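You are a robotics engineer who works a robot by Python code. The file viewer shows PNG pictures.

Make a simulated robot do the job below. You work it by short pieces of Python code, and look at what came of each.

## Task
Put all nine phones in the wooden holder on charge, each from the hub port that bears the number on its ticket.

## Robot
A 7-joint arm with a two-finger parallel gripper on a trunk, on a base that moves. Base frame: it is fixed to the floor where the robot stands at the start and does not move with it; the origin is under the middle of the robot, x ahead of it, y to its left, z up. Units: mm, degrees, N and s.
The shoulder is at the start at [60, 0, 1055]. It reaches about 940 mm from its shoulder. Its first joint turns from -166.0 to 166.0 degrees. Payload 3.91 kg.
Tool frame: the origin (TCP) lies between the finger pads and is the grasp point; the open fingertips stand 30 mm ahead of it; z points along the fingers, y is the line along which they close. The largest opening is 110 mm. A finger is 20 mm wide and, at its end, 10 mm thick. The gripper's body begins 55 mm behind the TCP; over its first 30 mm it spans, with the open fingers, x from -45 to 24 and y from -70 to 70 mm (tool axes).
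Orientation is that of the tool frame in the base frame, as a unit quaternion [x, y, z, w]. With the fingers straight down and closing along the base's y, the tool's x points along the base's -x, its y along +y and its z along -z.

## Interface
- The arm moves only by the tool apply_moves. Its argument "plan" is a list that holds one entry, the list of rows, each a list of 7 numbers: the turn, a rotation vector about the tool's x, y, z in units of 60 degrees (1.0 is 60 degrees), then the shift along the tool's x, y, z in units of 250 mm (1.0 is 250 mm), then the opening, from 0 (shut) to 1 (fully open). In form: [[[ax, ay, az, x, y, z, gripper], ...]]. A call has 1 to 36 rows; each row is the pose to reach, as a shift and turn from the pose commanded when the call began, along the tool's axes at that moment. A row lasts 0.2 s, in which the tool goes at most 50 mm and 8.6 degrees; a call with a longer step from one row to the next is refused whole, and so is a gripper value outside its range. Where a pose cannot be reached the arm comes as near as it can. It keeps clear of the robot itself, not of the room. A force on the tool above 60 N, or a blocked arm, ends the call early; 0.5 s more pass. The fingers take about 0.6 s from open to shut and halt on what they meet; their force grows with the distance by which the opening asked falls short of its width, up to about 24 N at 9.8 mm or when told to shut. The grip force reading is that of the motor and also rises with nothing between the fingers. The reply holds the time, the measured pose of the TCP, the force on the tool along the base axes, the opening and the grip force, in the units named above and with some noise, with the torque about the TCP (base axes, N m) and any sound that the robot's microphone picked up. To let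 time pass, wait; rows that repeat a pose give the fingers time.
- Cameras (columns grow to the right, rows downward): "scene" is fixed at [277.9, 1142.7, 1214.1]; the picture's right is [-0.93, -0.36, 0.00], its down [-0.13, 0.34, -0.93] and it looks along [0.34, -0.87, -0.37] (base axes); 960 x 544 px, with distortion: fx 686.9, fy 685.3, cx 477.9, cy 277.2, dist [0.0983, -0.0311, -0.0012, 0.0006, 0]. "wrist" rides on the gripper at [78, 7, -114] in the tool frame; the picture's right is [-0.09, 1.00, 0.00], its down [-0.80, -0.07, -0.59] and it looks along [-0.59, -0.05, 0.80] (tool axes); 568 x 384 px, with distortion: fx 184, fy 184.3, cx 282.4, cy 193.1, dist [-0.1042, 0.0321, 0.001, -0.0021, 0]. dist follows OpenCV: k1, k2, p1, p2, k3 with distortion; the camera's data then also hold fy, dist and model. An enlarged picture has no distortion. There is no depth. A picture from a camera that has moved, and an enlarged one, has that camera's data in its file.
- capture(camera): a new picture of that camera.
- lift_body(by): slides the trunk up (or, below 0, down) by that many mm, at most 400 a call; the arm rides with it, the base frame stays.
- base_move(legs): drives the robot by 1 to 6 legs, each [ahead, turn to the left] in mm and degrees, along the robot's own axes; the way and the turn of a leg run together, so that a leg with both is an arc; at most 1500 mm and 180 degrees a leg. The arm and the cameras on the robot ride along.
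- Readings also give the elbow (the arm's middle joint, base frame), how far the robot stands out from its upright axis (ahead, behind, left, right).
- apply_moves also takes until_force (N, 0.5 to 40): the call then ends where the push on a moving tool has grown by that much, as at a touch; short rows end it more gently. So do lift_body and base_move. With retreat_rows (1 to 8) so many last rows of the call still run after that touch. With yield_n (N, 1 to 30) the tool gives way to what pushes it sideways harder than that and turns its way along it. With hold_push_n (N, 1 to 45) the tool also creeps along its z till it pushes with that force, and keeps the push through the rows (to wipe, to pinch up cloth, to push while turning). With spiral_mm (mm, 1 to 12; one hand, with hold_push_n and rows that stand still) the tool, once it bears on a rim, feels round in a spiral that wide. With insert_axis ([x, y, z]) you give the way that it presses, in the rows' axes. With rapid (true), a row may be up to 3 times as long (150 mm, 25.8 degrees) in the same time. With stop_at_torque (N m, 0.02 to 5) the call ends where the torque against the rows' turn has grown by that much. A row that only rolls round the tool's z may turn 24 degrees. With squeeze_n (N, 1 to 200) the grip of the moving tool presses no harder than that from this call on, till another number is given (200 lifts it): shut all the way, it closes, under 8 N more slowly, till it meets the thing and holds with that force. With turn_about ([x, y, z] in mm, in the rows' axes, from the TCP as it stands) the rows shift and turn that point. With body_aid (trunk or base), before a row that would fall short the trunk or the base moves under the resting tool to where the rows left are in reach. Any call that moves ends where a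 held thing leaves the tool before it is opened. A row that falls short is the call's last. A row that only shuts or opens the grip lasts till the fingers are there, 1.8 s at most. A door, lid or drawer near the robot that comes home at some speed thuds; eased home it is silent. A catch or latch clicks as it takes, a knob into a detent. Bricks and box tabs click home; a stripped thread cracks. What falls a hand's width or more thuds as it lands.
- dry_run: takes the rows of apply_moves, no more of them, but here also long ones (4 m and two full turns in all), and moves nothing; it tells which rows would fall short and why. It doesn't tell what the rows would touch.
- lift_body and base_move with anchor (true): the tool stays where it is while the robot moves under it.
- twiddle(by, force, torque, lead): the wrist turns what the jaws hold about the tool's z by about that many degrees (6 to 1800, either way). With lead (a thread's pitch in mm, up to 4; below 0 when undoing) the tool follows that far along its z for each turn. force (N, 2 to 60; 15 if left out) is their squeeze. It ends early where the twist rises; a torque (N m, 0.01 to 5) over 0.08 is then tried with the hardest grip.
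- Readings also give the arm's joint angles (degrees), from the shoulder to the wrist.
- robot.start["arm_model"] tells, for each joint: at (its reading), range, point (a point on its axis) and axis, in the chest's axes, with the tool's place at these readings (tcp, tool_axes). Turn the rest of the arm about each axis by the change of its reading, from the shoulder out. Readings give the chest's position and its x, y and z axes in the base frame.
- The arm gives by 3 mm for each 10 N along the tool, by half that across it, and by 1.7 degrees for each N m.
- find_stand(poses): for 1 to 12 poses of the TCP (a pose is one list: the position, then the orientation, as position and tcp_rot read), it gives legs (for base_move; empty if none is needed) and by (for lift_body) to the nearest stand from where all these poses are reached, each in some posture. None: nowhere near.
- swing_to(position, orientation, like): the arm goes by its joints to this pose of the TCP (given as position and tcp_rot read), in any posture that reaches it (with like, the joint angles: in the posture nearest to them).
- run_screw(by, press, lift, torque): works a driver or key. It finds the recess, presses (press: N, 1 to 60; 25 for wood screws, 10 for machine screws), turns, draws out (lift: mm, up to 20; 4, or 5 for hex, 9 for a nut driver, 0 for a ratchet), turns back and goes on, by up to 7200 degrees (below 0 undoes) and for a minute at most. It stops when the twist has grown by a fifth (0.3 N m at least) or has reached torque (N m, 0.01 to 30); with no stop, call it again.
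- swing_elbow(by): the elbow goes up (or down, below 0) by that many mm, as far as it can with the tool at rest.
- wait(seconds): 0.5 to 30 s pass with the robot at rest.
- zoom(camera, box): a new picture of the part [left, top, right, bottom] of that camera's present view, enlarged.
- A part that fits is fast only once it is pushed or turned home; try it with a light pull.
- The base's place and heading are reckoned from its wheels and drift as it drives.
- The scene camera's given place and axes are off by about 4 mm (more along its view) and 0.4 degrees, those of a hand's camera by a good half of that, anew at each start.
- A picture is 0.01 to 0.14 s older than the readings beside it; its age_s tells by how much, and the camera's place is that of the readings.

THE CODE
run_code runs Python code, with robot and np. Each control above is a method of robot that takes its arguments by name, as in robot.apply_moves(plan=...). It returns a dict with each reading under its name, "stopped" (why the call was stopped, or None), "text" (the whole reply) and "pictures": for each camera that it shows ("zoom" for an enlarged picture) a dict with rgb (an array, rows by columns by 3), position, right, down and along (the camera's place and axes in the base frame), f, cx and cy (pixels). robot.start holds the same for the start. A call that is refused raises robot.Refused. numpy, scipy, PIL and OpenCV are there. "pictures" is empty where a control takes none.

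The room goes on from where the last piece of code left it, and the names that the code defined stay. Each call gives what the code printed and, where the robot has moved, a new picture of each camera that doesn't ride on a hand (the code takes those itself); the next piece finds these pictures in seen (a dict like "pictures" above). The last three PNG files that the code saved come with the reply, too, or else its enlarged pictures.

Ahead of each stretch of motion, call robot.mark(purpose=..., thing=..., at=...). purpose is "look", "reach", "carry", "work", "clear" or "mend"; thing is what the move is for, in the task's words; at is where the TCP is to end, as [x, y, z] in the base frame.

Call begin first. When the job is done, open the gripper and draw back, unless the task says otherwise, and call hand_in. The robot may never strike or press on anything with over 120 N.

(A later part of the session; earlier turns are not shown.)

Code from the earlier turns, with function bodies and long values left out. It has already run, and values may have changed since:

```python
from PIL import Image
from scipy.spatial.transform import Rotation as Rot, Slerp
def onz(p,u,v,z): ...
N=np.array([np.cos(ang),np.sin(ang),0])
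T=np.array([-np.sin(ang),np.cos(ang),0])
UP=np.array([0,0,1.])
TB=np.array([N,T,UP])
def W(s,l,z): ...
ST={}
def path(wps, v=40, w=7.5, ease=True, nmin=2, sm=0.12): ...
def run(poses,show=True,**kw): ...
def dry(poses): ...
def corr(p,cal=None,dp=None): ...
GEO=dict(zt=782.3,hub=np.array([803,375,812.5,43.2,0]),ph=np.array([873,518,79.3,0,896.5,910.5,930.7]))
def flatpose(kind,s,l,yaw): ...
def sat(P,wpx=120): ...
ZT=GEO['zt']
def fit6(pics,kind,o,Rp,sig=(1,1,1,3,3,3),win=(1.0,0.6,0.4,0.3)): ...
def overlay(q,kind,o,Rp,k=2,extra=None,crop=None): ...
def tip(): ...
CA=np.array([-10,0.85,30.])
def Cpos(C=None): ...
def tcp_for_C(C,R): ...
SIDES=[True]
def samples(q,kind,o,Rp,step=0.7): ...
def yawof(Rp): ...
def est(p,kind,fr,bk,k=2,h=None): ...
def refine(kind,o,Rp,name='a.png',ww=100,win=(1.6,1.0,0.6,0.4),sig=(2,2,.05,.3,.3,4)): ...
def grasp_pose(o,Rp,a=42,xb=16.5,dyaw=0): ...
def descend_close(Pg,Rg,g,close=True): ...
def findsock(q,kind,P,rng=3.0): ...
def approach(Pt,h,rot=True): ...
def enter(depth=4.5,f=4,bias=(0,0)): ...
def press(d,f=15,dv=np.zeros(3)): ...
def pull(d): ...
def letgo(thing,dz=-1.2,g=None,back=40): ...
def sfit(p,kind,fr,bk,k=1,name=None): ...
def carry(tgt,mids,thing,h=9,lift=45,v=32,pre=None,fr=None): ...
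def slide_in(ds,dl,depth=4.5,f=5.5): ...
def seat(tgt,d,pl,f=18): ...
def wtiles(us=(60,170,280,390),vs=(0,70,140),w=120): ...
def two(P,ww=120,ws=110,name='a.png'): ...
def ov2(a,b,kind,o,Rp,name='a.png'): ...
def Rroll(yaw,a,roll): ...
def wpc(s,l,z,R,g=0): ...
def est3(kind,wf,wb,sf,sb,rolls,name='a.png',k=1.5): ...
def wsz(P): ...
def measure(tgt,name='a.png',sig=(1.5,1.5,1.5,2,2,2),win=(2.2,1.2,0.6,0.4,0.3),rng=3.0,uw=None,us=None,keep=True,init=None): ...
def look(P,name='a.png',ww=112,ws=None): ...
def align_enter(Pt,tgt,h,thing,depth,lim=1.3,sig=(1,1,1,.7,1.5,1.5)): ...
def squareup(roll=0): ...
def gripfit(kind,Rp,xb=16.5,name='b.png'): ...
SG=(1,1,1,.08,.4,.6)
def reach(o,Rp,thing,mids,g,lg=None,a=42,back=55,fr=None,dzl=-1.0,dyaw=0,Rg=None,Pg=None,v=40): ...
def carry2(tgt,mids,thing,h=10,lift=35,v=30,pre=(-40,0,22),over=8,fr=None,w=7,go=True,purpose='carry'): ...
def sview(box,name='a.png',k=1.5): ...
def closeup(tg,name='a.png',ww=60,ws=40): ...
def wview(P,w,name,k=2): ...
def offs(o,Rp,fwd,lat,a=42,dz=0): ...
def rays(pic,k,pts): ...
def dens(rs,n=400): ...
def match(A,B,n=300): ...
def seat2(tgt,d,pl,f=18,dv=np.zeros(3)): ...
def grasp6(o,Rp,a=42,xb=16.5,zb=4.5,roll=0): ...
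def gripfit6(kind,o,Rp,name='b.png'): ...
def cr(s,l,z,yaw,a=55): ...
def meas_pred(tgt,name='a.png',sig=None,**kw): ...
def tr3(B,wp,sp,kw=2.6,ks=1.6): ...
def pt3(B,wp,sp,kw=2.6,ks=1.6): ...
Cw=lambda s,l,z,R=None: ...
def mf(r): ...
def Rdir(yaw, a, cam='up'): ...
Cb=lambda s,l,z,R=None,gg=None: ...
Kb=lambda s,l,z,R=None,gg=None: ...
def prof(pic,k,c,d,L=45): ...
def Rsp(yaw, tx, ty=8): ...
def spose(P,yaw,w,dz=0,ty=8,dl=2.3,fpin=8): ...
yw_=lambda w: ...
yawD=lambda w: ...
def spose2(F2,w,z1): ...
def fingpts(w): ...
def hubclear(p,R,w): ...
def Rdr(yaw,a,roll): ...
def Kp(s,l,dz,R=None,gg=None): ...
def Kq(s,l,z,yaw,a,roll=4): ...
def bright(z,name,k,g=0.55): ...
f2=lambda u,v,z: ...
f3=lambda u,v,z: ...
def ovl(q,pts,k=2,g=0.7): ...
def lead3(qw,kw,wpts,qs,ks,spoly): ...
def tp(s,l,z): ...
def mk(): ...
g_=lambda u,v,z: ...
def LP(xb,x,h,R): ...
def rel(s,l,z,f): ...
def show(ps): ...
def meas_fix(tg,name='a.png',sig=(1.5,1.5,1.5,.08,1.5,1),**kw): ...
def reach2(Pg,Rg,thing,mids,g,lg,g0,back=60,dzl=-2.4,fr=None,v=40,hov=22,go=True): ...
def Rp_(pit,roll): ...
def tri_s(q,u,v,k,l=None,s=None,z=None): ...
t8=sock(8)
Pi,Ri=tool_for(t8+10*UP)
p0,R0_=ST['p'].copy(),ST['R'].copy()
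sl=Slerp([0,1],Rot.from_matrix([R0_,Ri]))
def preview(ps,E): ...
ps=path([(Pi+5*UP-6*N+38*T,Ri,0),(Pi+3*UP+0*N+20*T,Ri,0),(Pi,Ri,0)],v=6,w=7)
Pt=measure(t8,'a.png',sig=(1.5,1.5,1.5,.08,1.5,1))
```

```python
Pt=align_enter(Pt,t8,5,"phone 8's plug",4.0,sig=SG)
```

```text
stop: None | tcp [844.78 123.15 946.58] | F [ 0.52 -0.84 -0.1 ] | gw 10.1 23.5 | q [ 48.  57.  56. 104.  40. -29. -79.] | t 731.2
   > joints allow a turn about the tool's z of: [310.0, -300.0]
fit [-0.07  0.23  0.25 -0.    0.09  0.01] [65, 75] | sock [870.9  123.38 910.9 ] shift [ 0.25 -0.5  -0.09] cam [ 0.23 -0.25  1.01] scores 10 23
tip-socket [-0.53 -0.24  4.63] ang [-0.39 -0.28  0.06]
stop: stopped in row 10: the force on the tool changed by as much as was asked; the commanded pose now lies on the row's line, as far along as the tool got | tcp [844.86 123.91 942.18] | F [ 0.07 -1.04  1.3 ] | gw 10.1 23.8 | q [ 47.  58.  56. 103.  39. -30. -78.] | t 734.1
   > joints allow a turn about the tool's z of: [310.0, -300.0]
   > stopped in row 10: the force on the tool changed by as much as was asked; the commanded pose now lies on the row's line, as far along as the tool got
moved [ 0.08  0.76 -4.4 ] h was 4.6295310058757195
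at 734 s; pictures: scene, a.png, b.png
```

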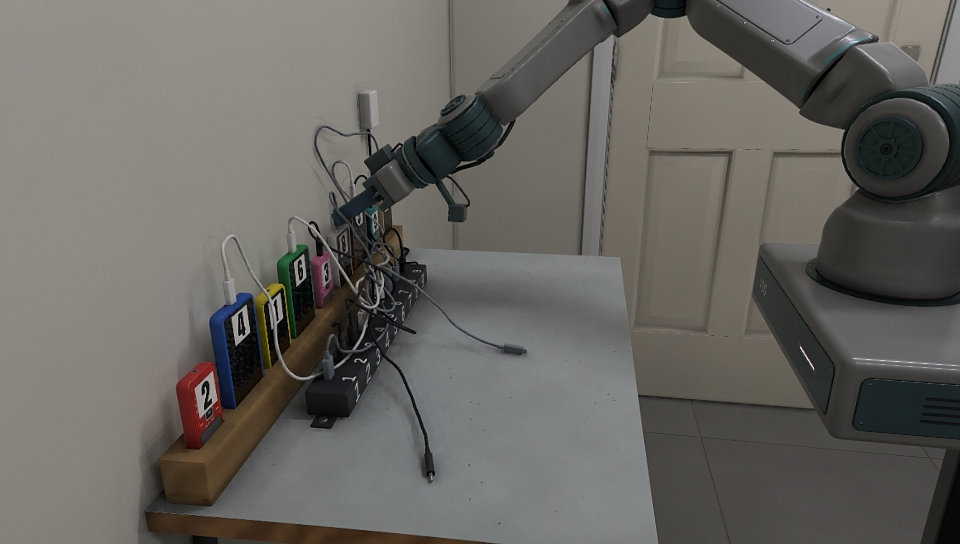

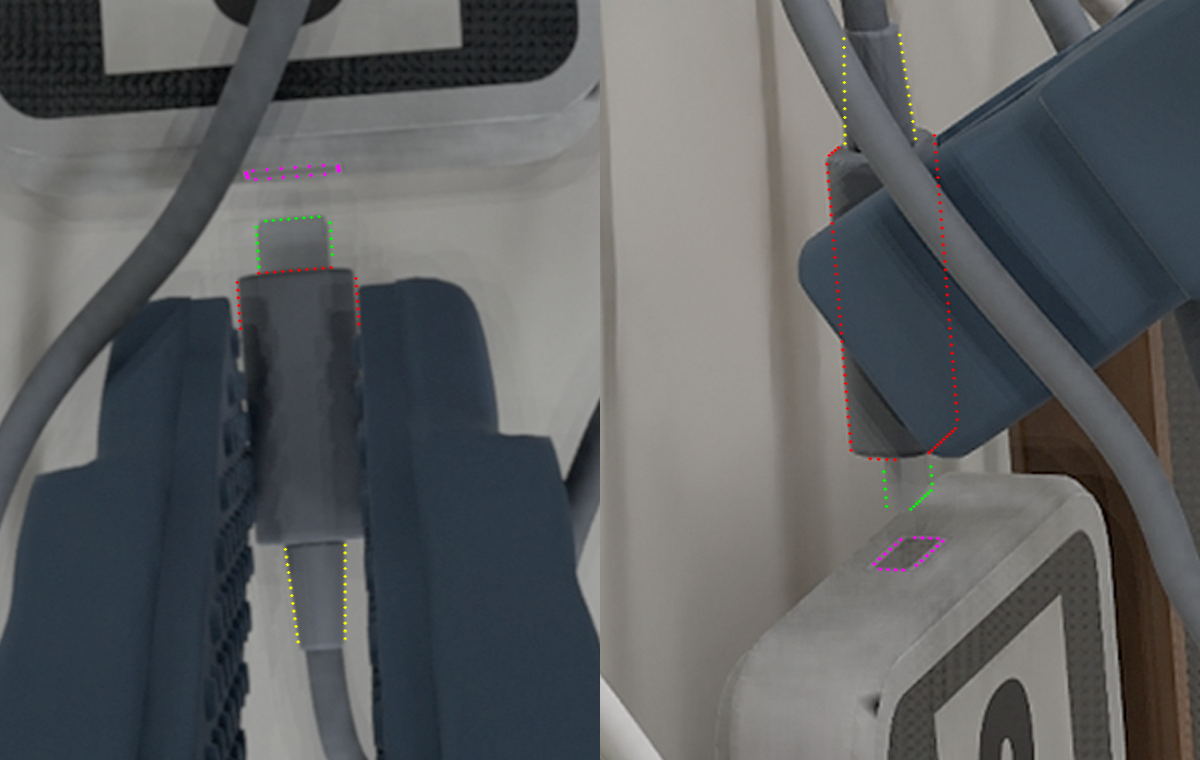

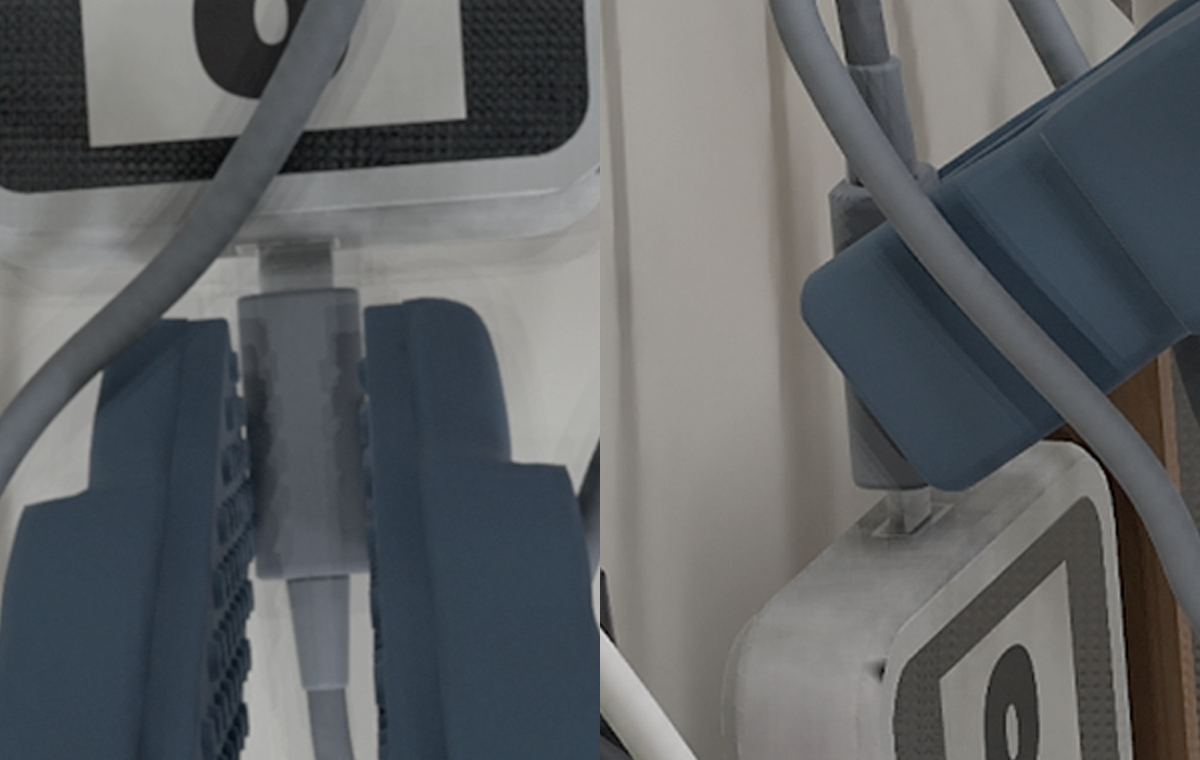

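```python
closeup(t8,'a.png'); print(TB@np.array(ST['r']['contact_force']))
```

```text
px/mm dN [1.6 5.2] dT [26.1 -1.9] dU [ 1.6 26.3]
px/mm dN [-26.1  -1. ] dT [-8.9  8.2] dU [ -2.2 -25.9]
[ 0.07 -1.04  1.3 ]
at 734 s; pictures: a.png
```

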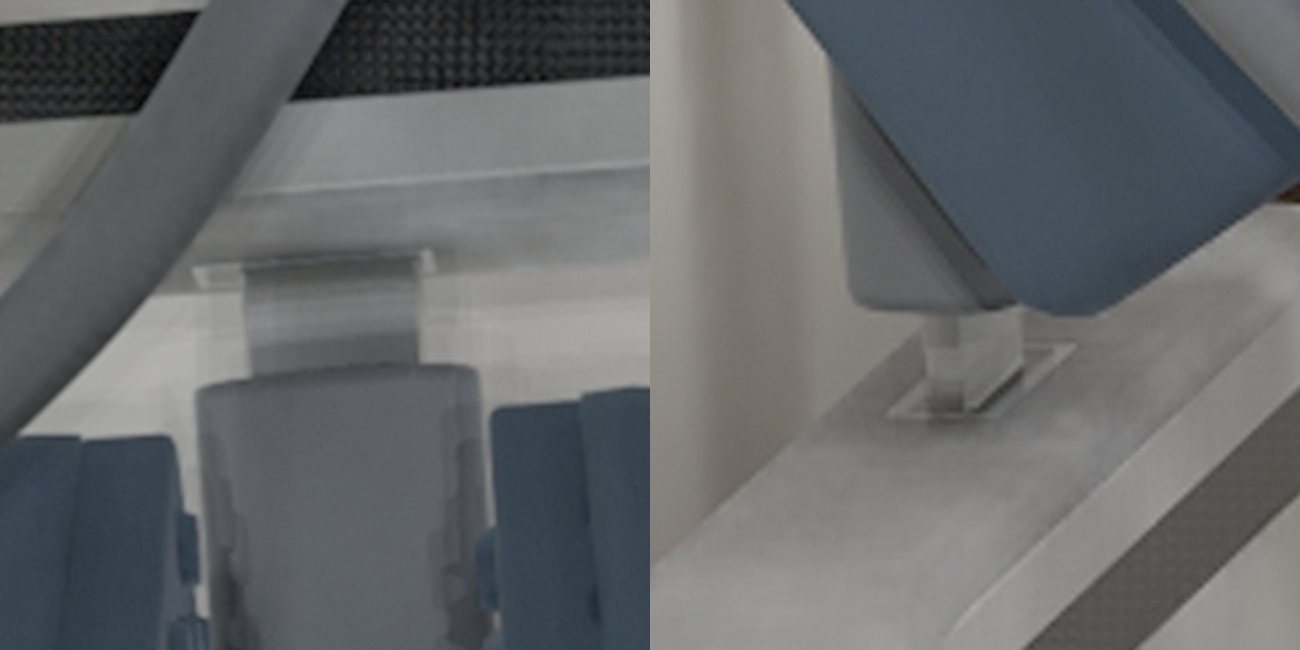

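```python
r=press(11,16,dv=-0.6*T)
closeup(t8,'a.png')
```

```text
stop: None | tcp [844.64 121.63 938.07] | F [-0.71 -0.86 12.6 ] | gw 10.1 23.7 | q [ 48.  59.  57. 104.  36. -31. -77.] | t 736.5
   > joints allow a turn about the tool's z of: [310.0, -300.0]
   > heard: snap
moved [-0.22 -2.28 -4.11]
px/mm dN [1.2 4.2] dT [26.3 -1.9] dU [ 1.6 26.5]
px/mm dN [-26.1  -1. ] dT [-8.9  8.2] dU [ -2.2 -25.9]
at 737 s; pictures: scene, a.png
```

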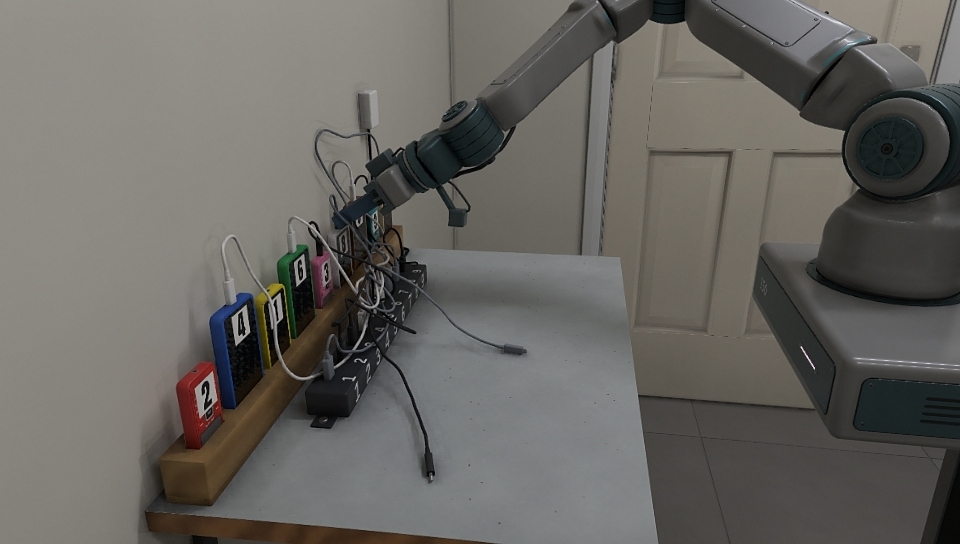

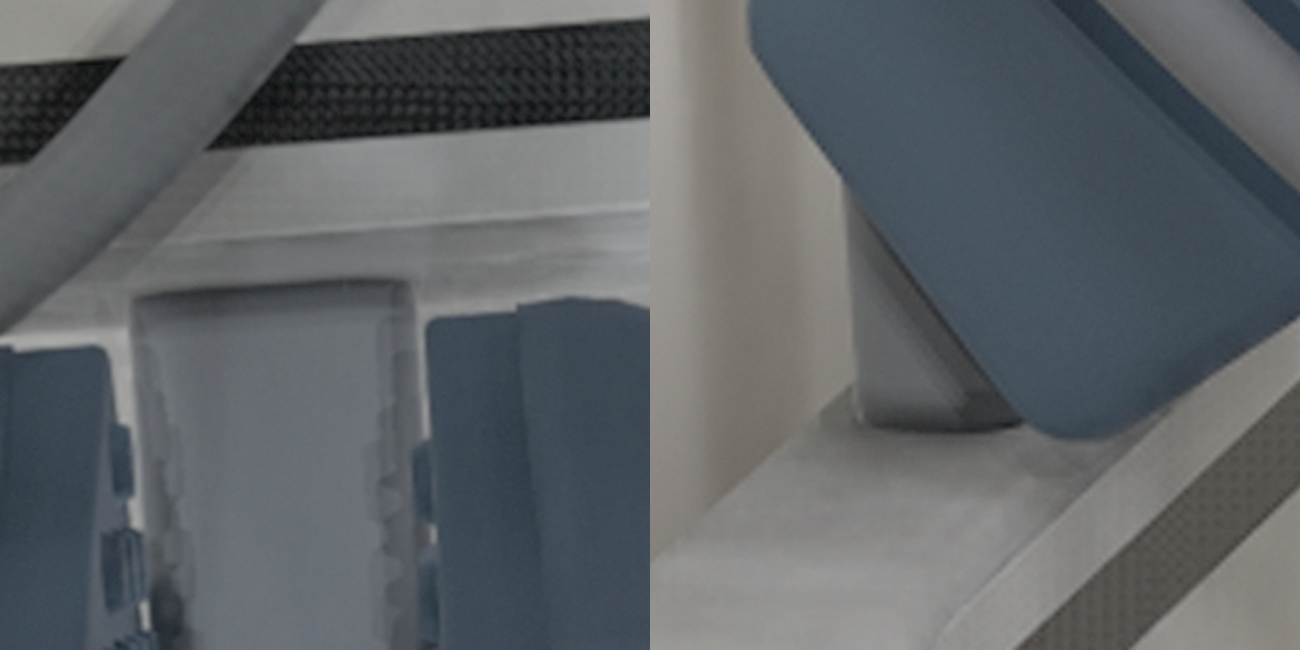

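```python
r=pull(9.3)
closeup(t8,'c.png')
z=sview([270,190,540,380],'a.png',1.8)
zz=sat(onz(corr(z),0,0,ZT) if False else onz(corr(seen['scene']) if False else corr(z),1480/1.8,820/1.8,ZT+4),70)
```

```text
stop: None | tcp [845.64 123.14 939.14] | F [ 0.48  0.3  -1.7 ] | gw 10.1 23.8 | q [ 47.  58.  56. 103.  39. -29. -78.] | t 737.6
   > mean force: [-0.37, 0.31, -2.01]
   > joints allow a turn about the tool's z of: [310.0, -300.0]
moved [0.99 1.5  1.07]
px/mm dN [1.5 4.8] dT [26.3 -1.9] dU [ 1.6 26.5]
px/mm dN [-26.1  -1. ] dT [-8.9  8.2] dU [ -2.2 -25.9]
at 738 s; pictures: scene, c.png, a.png
```

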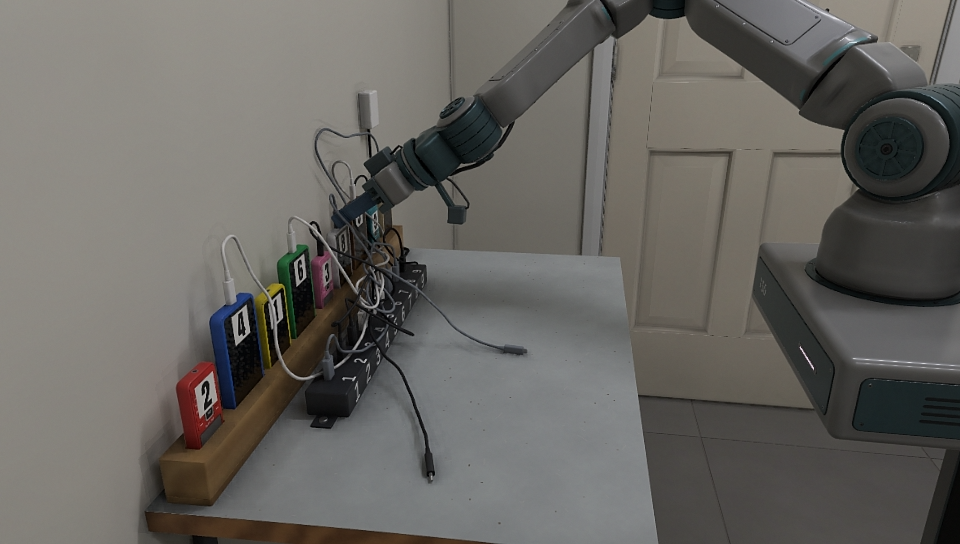

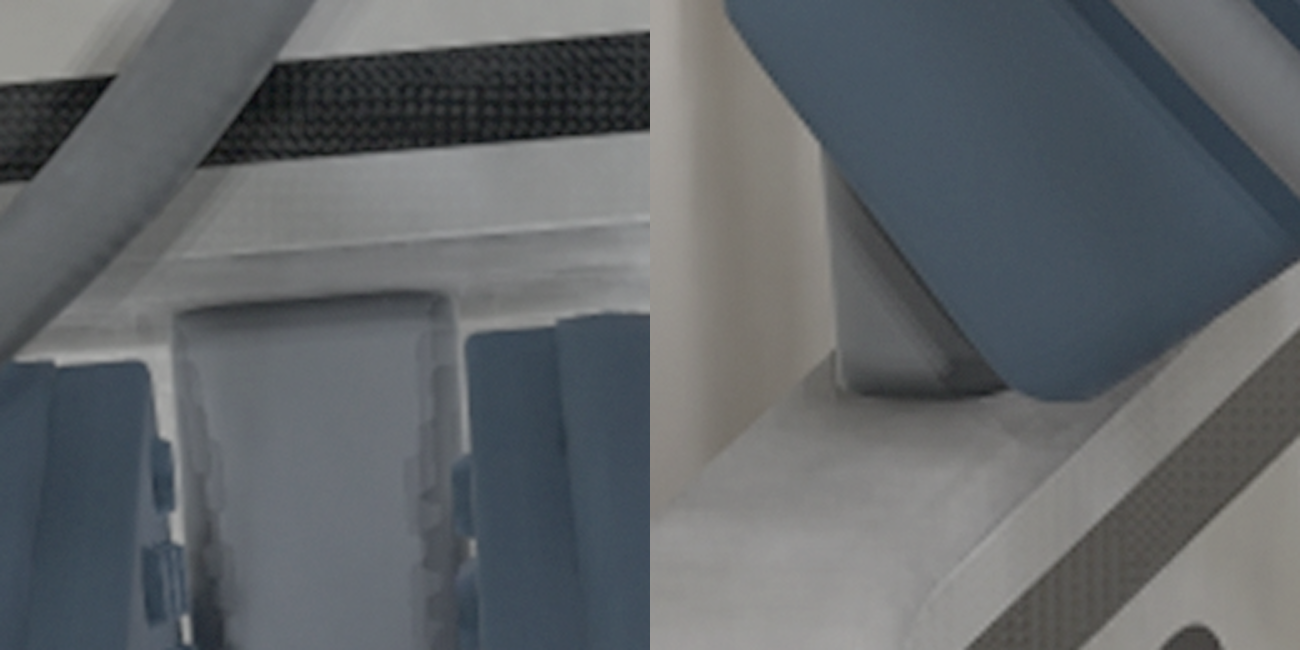

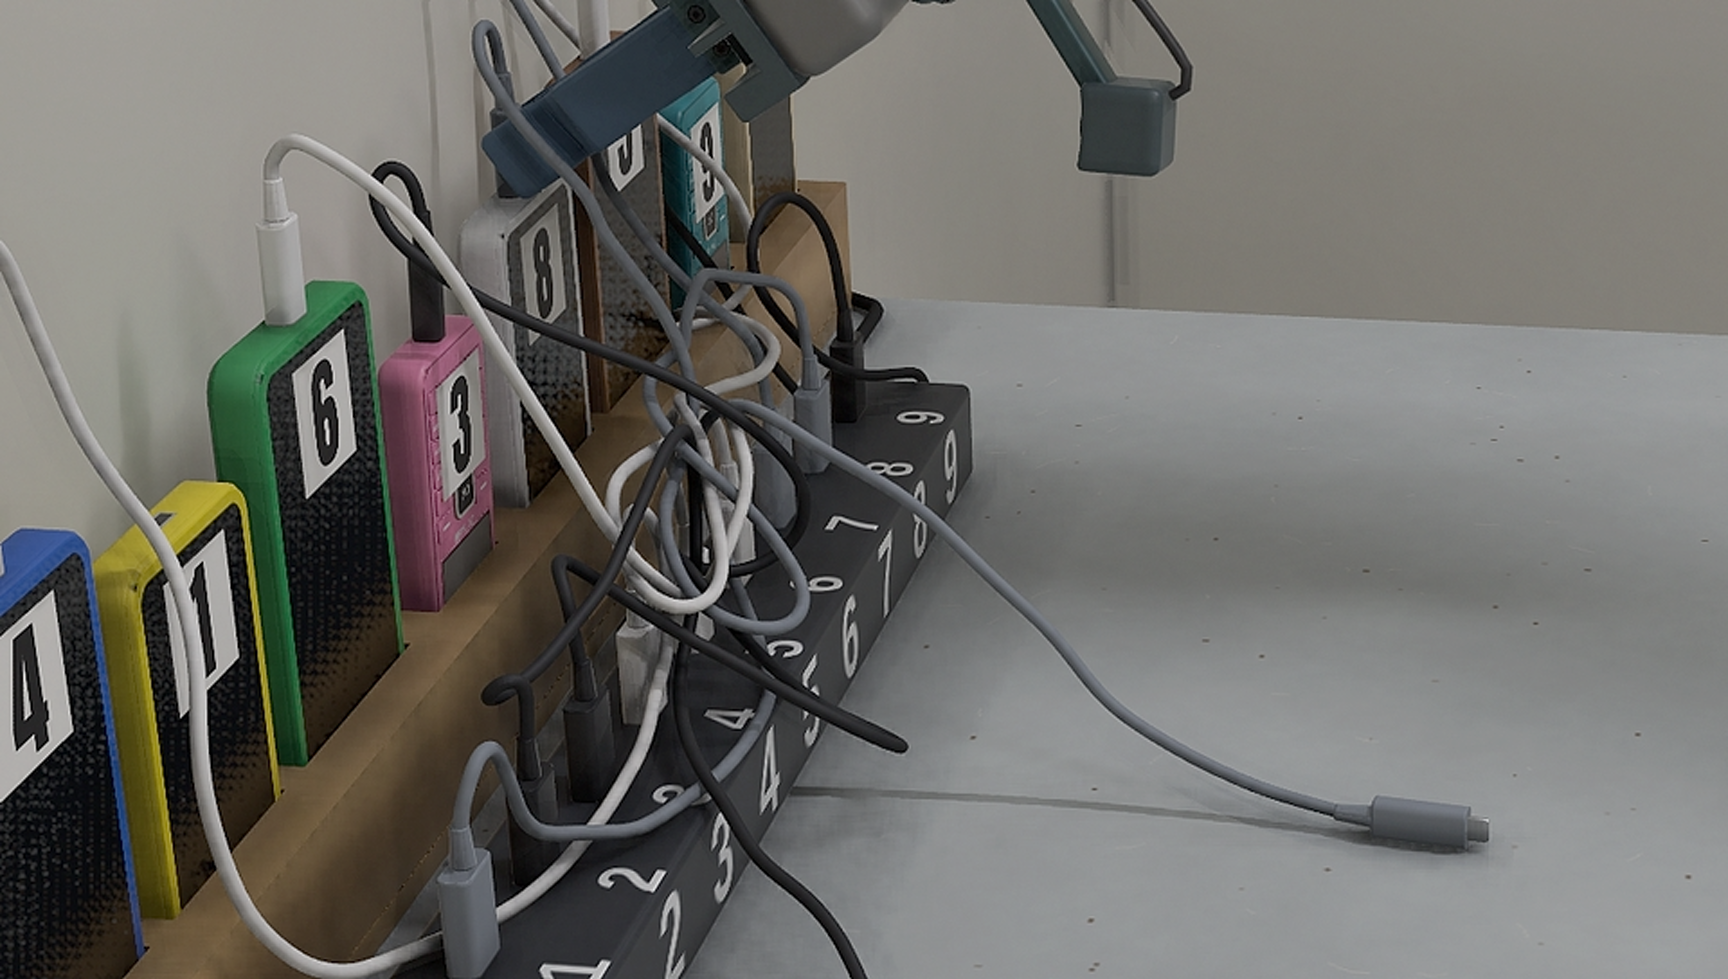

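```python
P=onz(corr(z),1425/1.8,820/1.8,ZT+5); print(TB@P)
zz=sat(P,50); bright(zz,'a.png',1.3,0.7)
sc=robot.capture(camera='scene')['pictures']['scene']
z2=sview([390,430,470,500],'b.png',1.2)
bright(ST['w'],'c.png',2,0.8)
```

```text
[601.59 227.3  785.02]
at 738 s; pictures: a.png, b.png, c.png
```

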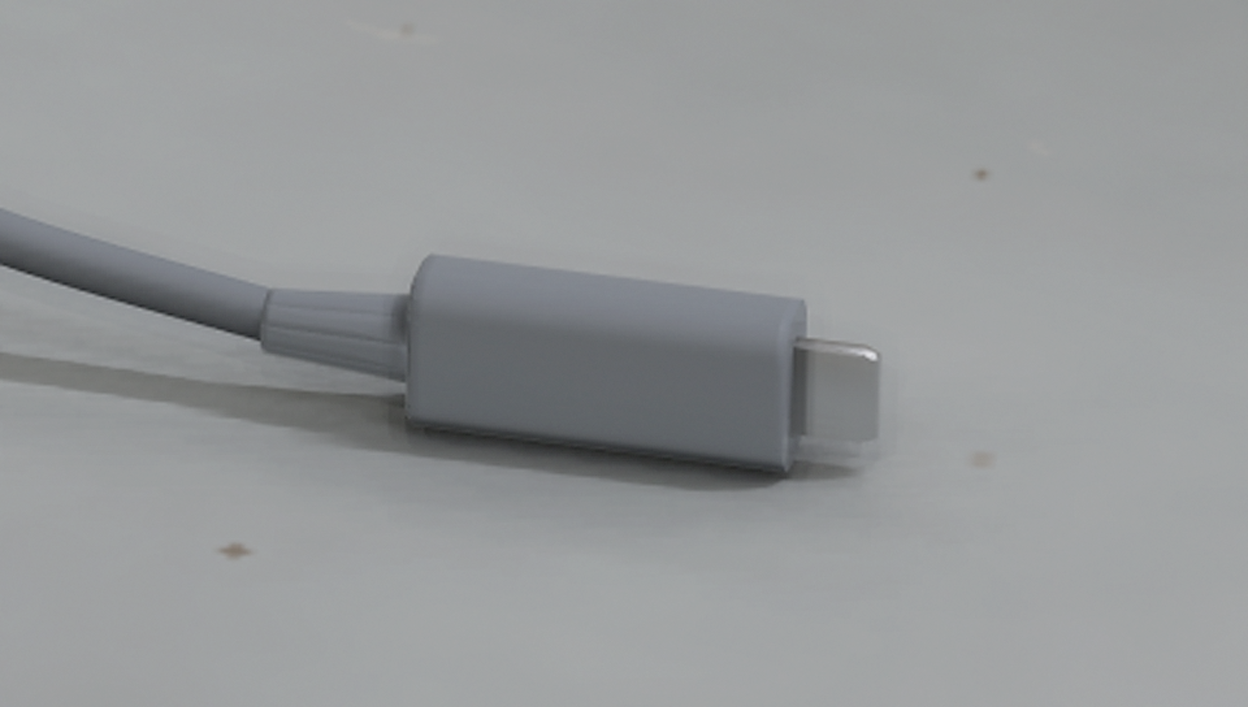

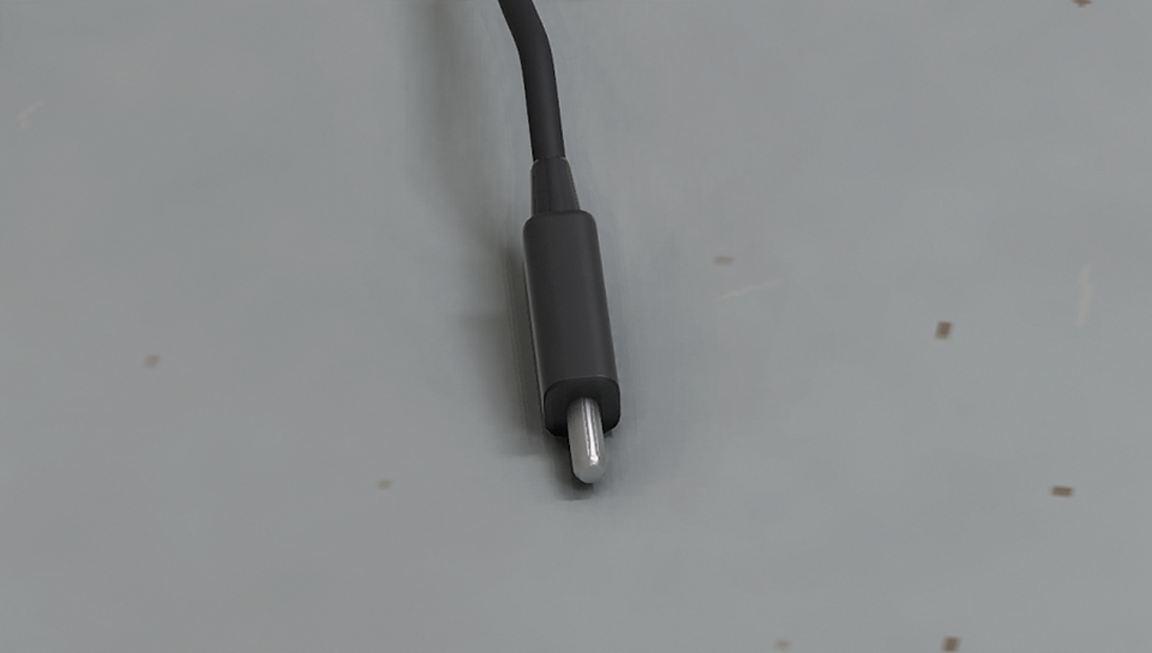

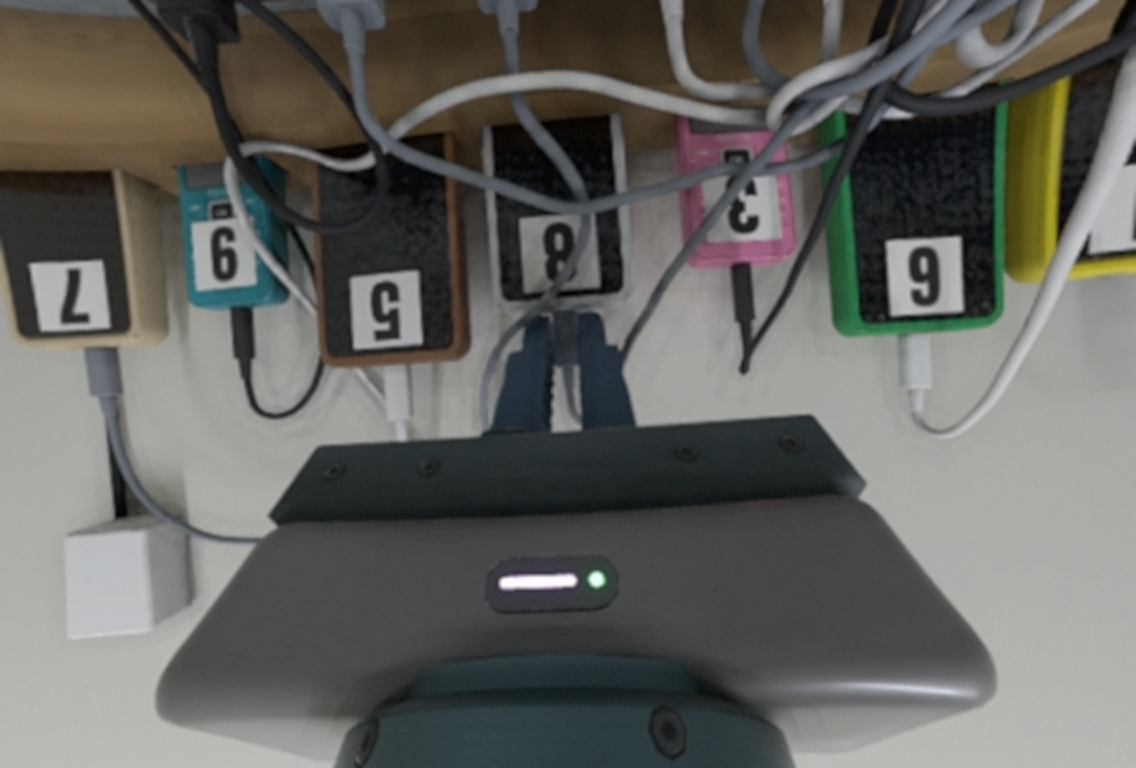

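```python
q=corr(zz); k=1.3
F=onz(q,(795+.5)/k-.5,(387+.5)/k-.5,GEO['zt']+5.5); B=onz(q,(415+.5)/k-.5,(338+.5)/k-.5,GEO['zt']+5.5)
d=(F-B)/np.linalg.norm(F-B); y=np.cross(UP,d); R0_=np.array([d,y,UP]).T; print(TB@F,TB@B,np.linalg.norm(F-B))
SIDES[0]=True; out=[]
for ro in (60,75,90,105,120):
    oo,RR,x6,n=fit6([q],'G',F,R0_@Rot.from_euler('x',ro,degrees=True).as_matrix(),(2,2,2,10,3,3),(1.2,.8,.5,.35))
    print(ro,np.round(TB@oo,1),round(yawof(RR),1),'roll',round(np.degrees(np.arctan2(RR[2,1],RR[2,2])),1),'pitch',round(np.degrees(np.arcsin(RR[2,0])),1),n); out.append((oo,RR))
Image.fromarray(overlay(q,'G',*out[2],1)).save('a.png')
oG2,RG2=out[2]
zb=sview([310,240,430,370],'b.png',1.8)
```

```text
[590.16 231.45 785.55] [615.17 227.89 785.55] 25.266848388964814
60 [590.1 230.7 785.6] 172.1 roll 59.9 pitch 0.7 [129]
75 [590.1 231.1 785.7] 174.4 roll 105.8 pitch -0.7 [131]
90 [590.1 231.1 785.7] 174.3 roll 105.8 pitch -0.6 [131]
105 [590.1 231.1 785.7] 174.3 roll 105.9 pitch -0.6 [131]
120 [590.1 231.1 785.7] 174.3 roll 105.9 pitch -0.6 [131]
at 738 s; pictures: a.png, b.png
```

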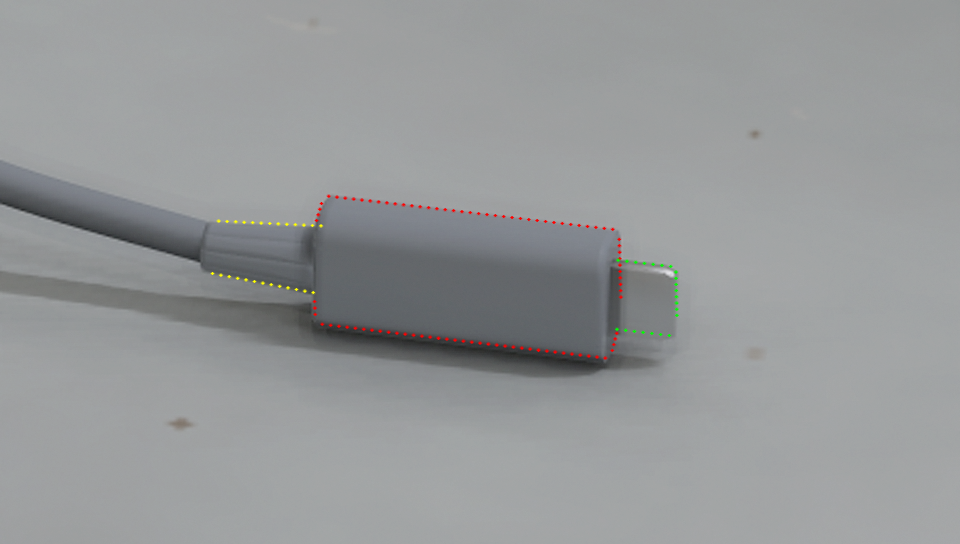

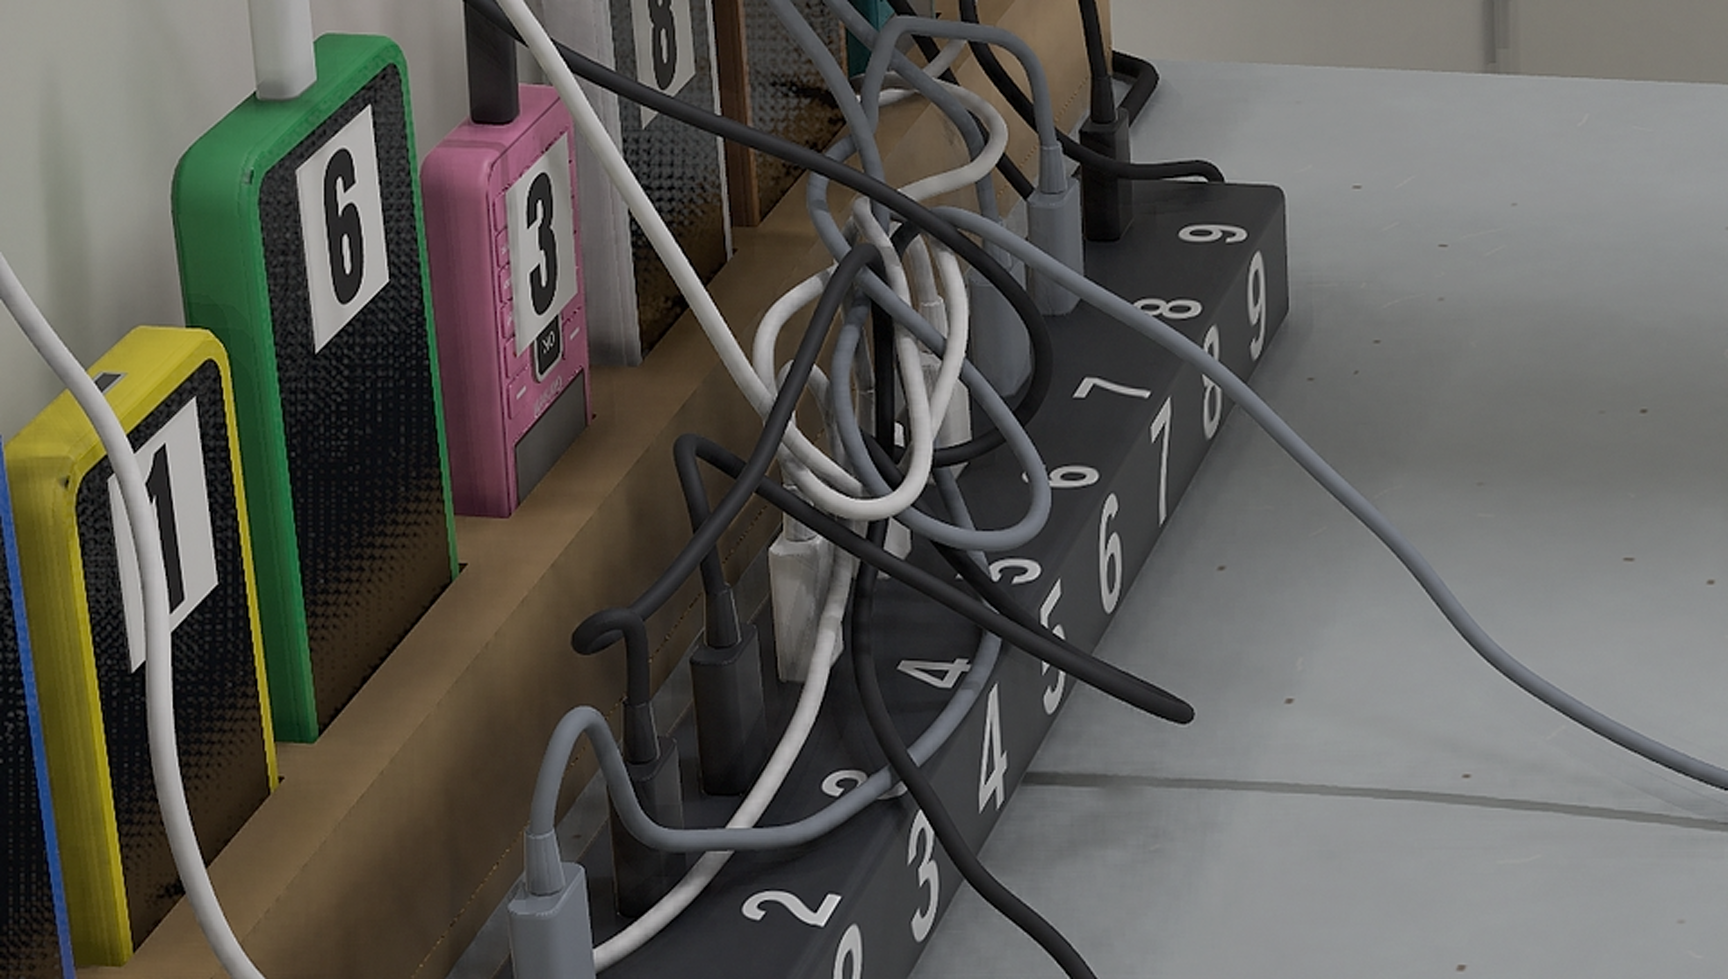

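```python
of,Rf=flatpose('G',590.1,231.1,173)
Pg,Rg=grasp_pose(of,Rf,42,xb=16.5)
r=reach2(Pg,Rg,"small plug of the lead from port 1",[W(735,150,965),W(650,208,905)],.22,"phone 8's plug",.175,fr=[.3,.8],back=62,dzl=-2.0)
a,b=two(oG2-12*RG2[:,0],110,60,'a.png')
z=sview([270,190,540,380],'b.png',1.8)
```

```text
18 every row is in reach
stop: None | tcp [618.62 227.5  830.94] | F [-0.1   0.02 -0.7 ] | gw 24.0 0.1 | q [  29.   74.   52.   80.  148.  -95. -144.] | t 742.4
   > joints allow a turn about the tool's z of: [330.0, -40.0]
at 742 s; pictures: scene, a.png, b.png
```

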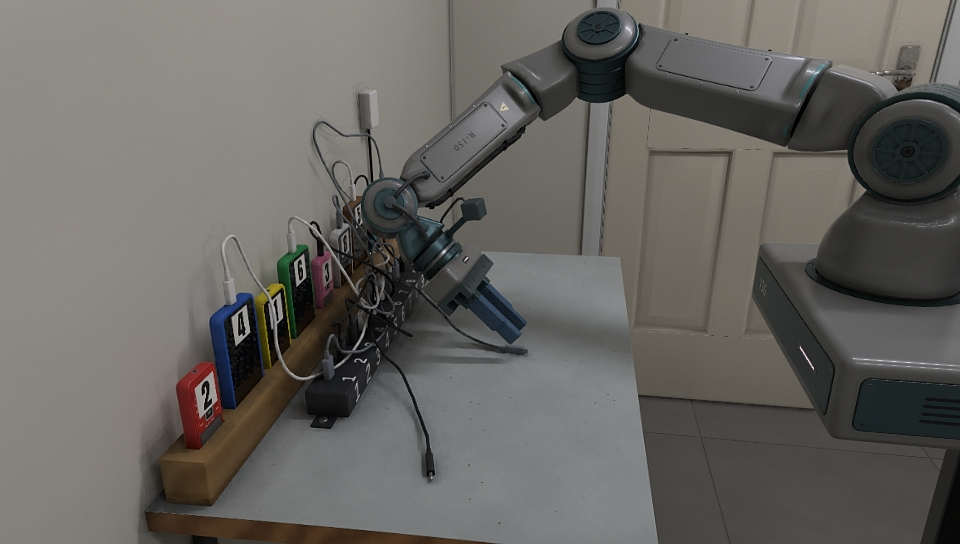

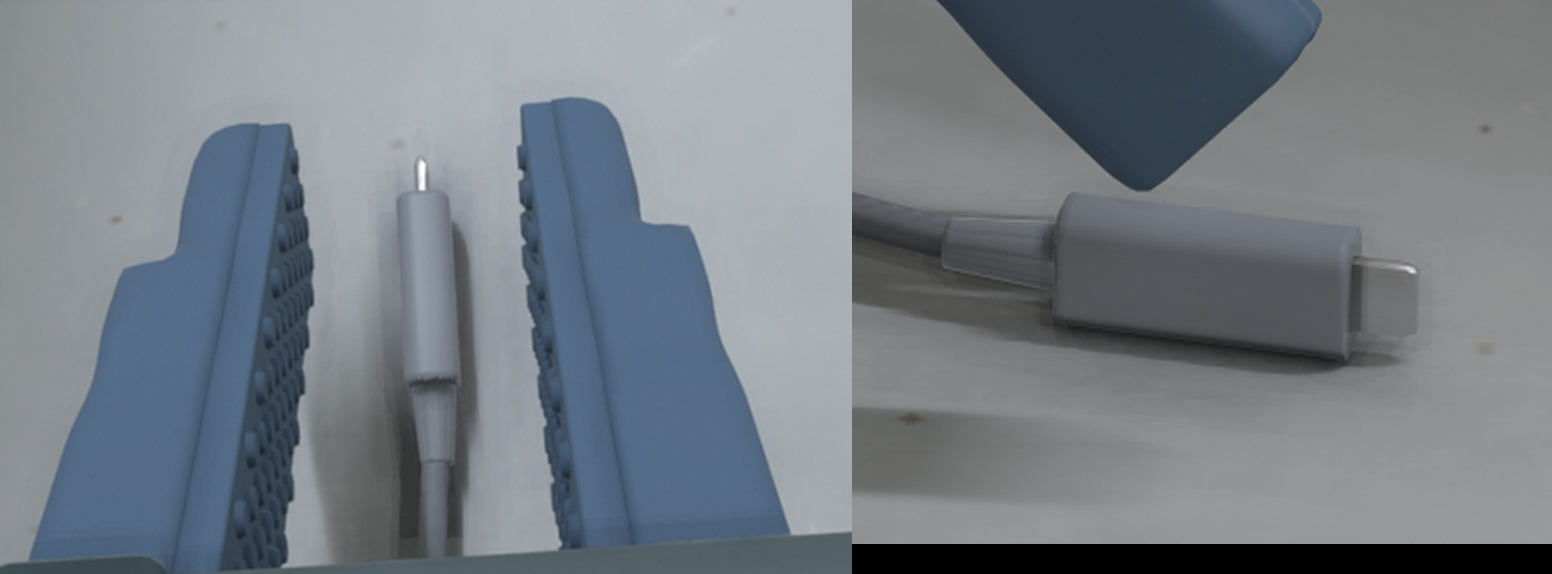

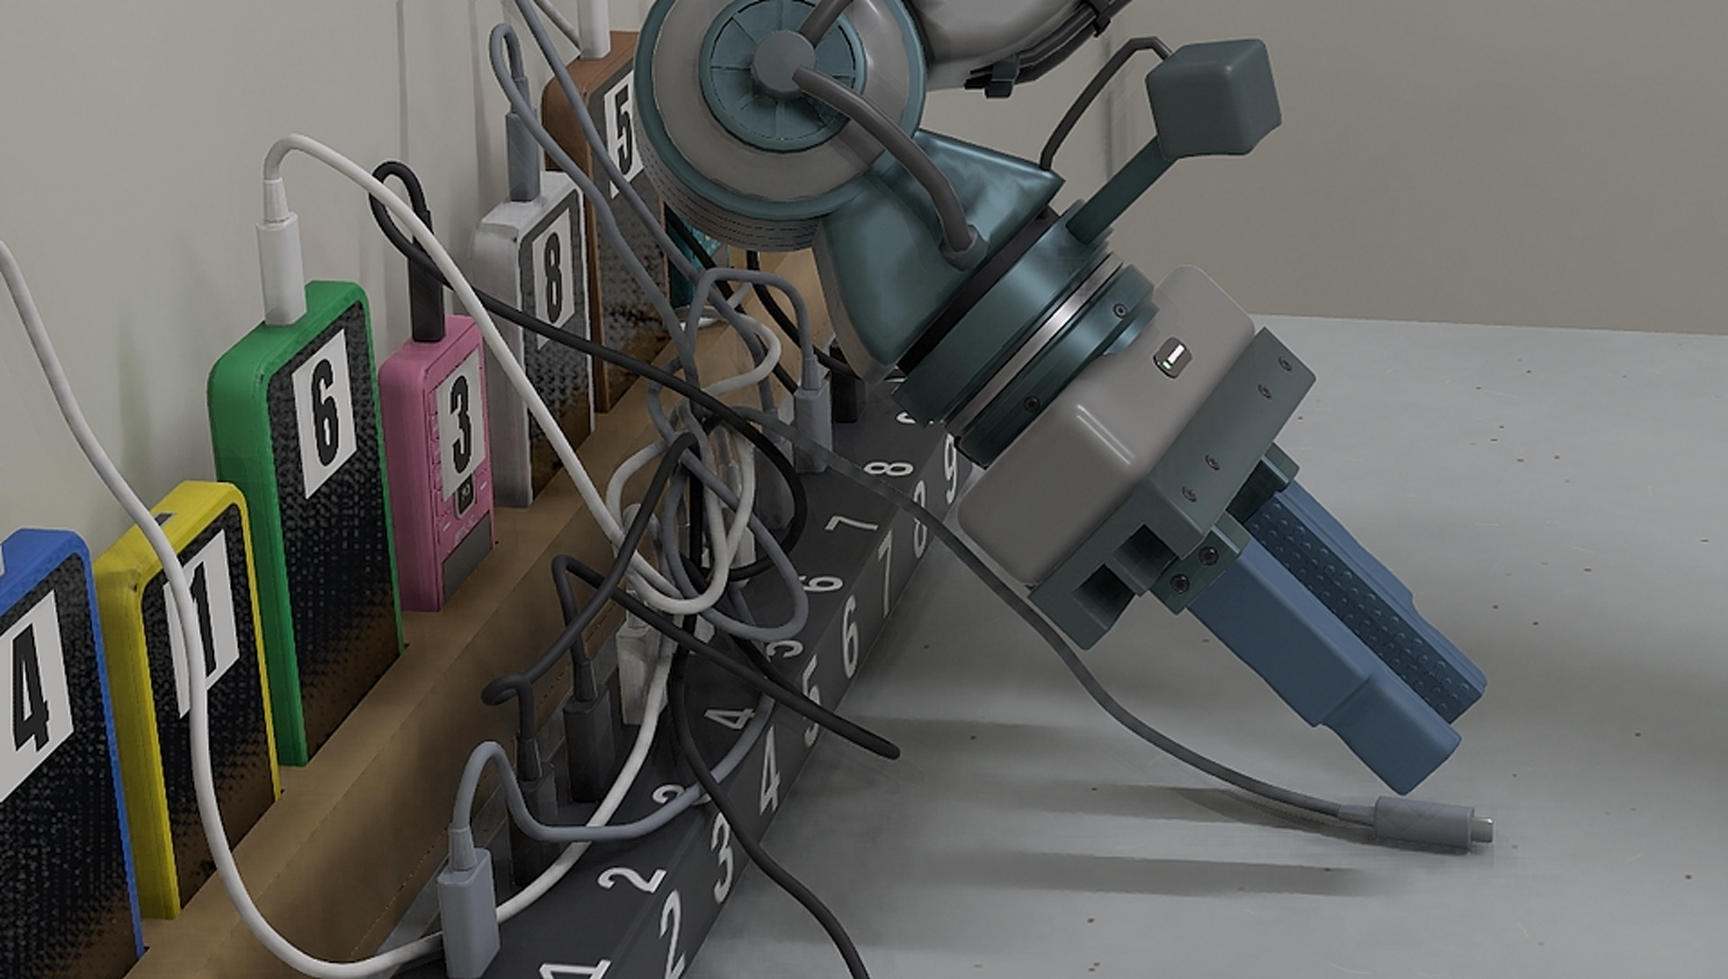

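```python
q=corr(ST['two'][0]); SIDES[0]=True
d=Rf[:,0]; Re=np.array([d,UP,np.cross(d,UP)]).T; oe=oG2.copy(); oe[2]=GEO['zt']+5.5
oe,Re,x6,n=fit6([q],'G',oe,Re,(2,.02,2,1,4,.05),(2.5,1.6,1,.6,.4)); print(TB@oe,yawof(Re),x6,n)
Image.fromarray(overlay(q,'G',oe,Re,2)).save('a.png')
of,Rf=flatpose('G',*(TB@oe)[:2],yawof(Re))
Pg,Rg=grasp_pose(of,Rf,56,xb=16.5)
ring=W(803,187,882); rel=TB@(Pg+Rg@CA-ring); rad=np.hypot(*rel[:2]); az=np.degrees(np.arctan2(rel[1],rel[0])); print(rad,az)
def onarc(azd,z,yaw,roll,r=None):
    r=r or rad; R=Rdr(yaw,56,roll); C=W((TB@ring)[0]+r*np.cos(np.radians(azd)),(TB@ring)[1]+r*np.sin(np.radians(azd)),z); return tcp_for_C(C,R),R
Pe,Re_=onarc(az+52,790,yawof(Rf)+52,-33)
f=lambda x,y,zz_: np.round(TB@(Pe+Re_@np.array([x,y,zz_])))
print('tcp',f(0,0,0),'wrist',f(0,0,-205),'palm',f(-24,66,-55),f(-24,-66,-55),'blk',f(-45,0,-55),'tips',f(-10,13,30),f(-10,-13,30),f(-10,22,30),f(-10,-22,30))
P1,R1=onarc(az+26,805,yawof(Rf)+26,-12)
ps=[(Pg,Rg,0),(Pg+15*UP,Rg,0),(P1,R1,0),(Pe,Re_,0)]; dry(ps)
```

```text
[590.12 231.96 785.55] 172.33106927794893 [ 0.06  0.    0.84 -5.09 -0.67 -0.  ] [125]
201.1244611850411 167.72688028207142
tcp [666.  52. 815.] wrist [813.  66. 958.] palm [676. 114. 878.] [754.  35. 806.] blk [723.  92. 832.] tips [641.  66. 797.] [656.  50. 782.] [636.  71. 802.] [662.  45. 778.]
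would fall short: row 4 (row 4: joint 6, 7 at its end (1 is at the shoulder); short by 72.0 mm and 25.0 degrees; another posture of the arm reaches the last pose; with body_aid the robot looks for a place from which the rows are in reach)
at 742 s; pictures: scene, a.png
```

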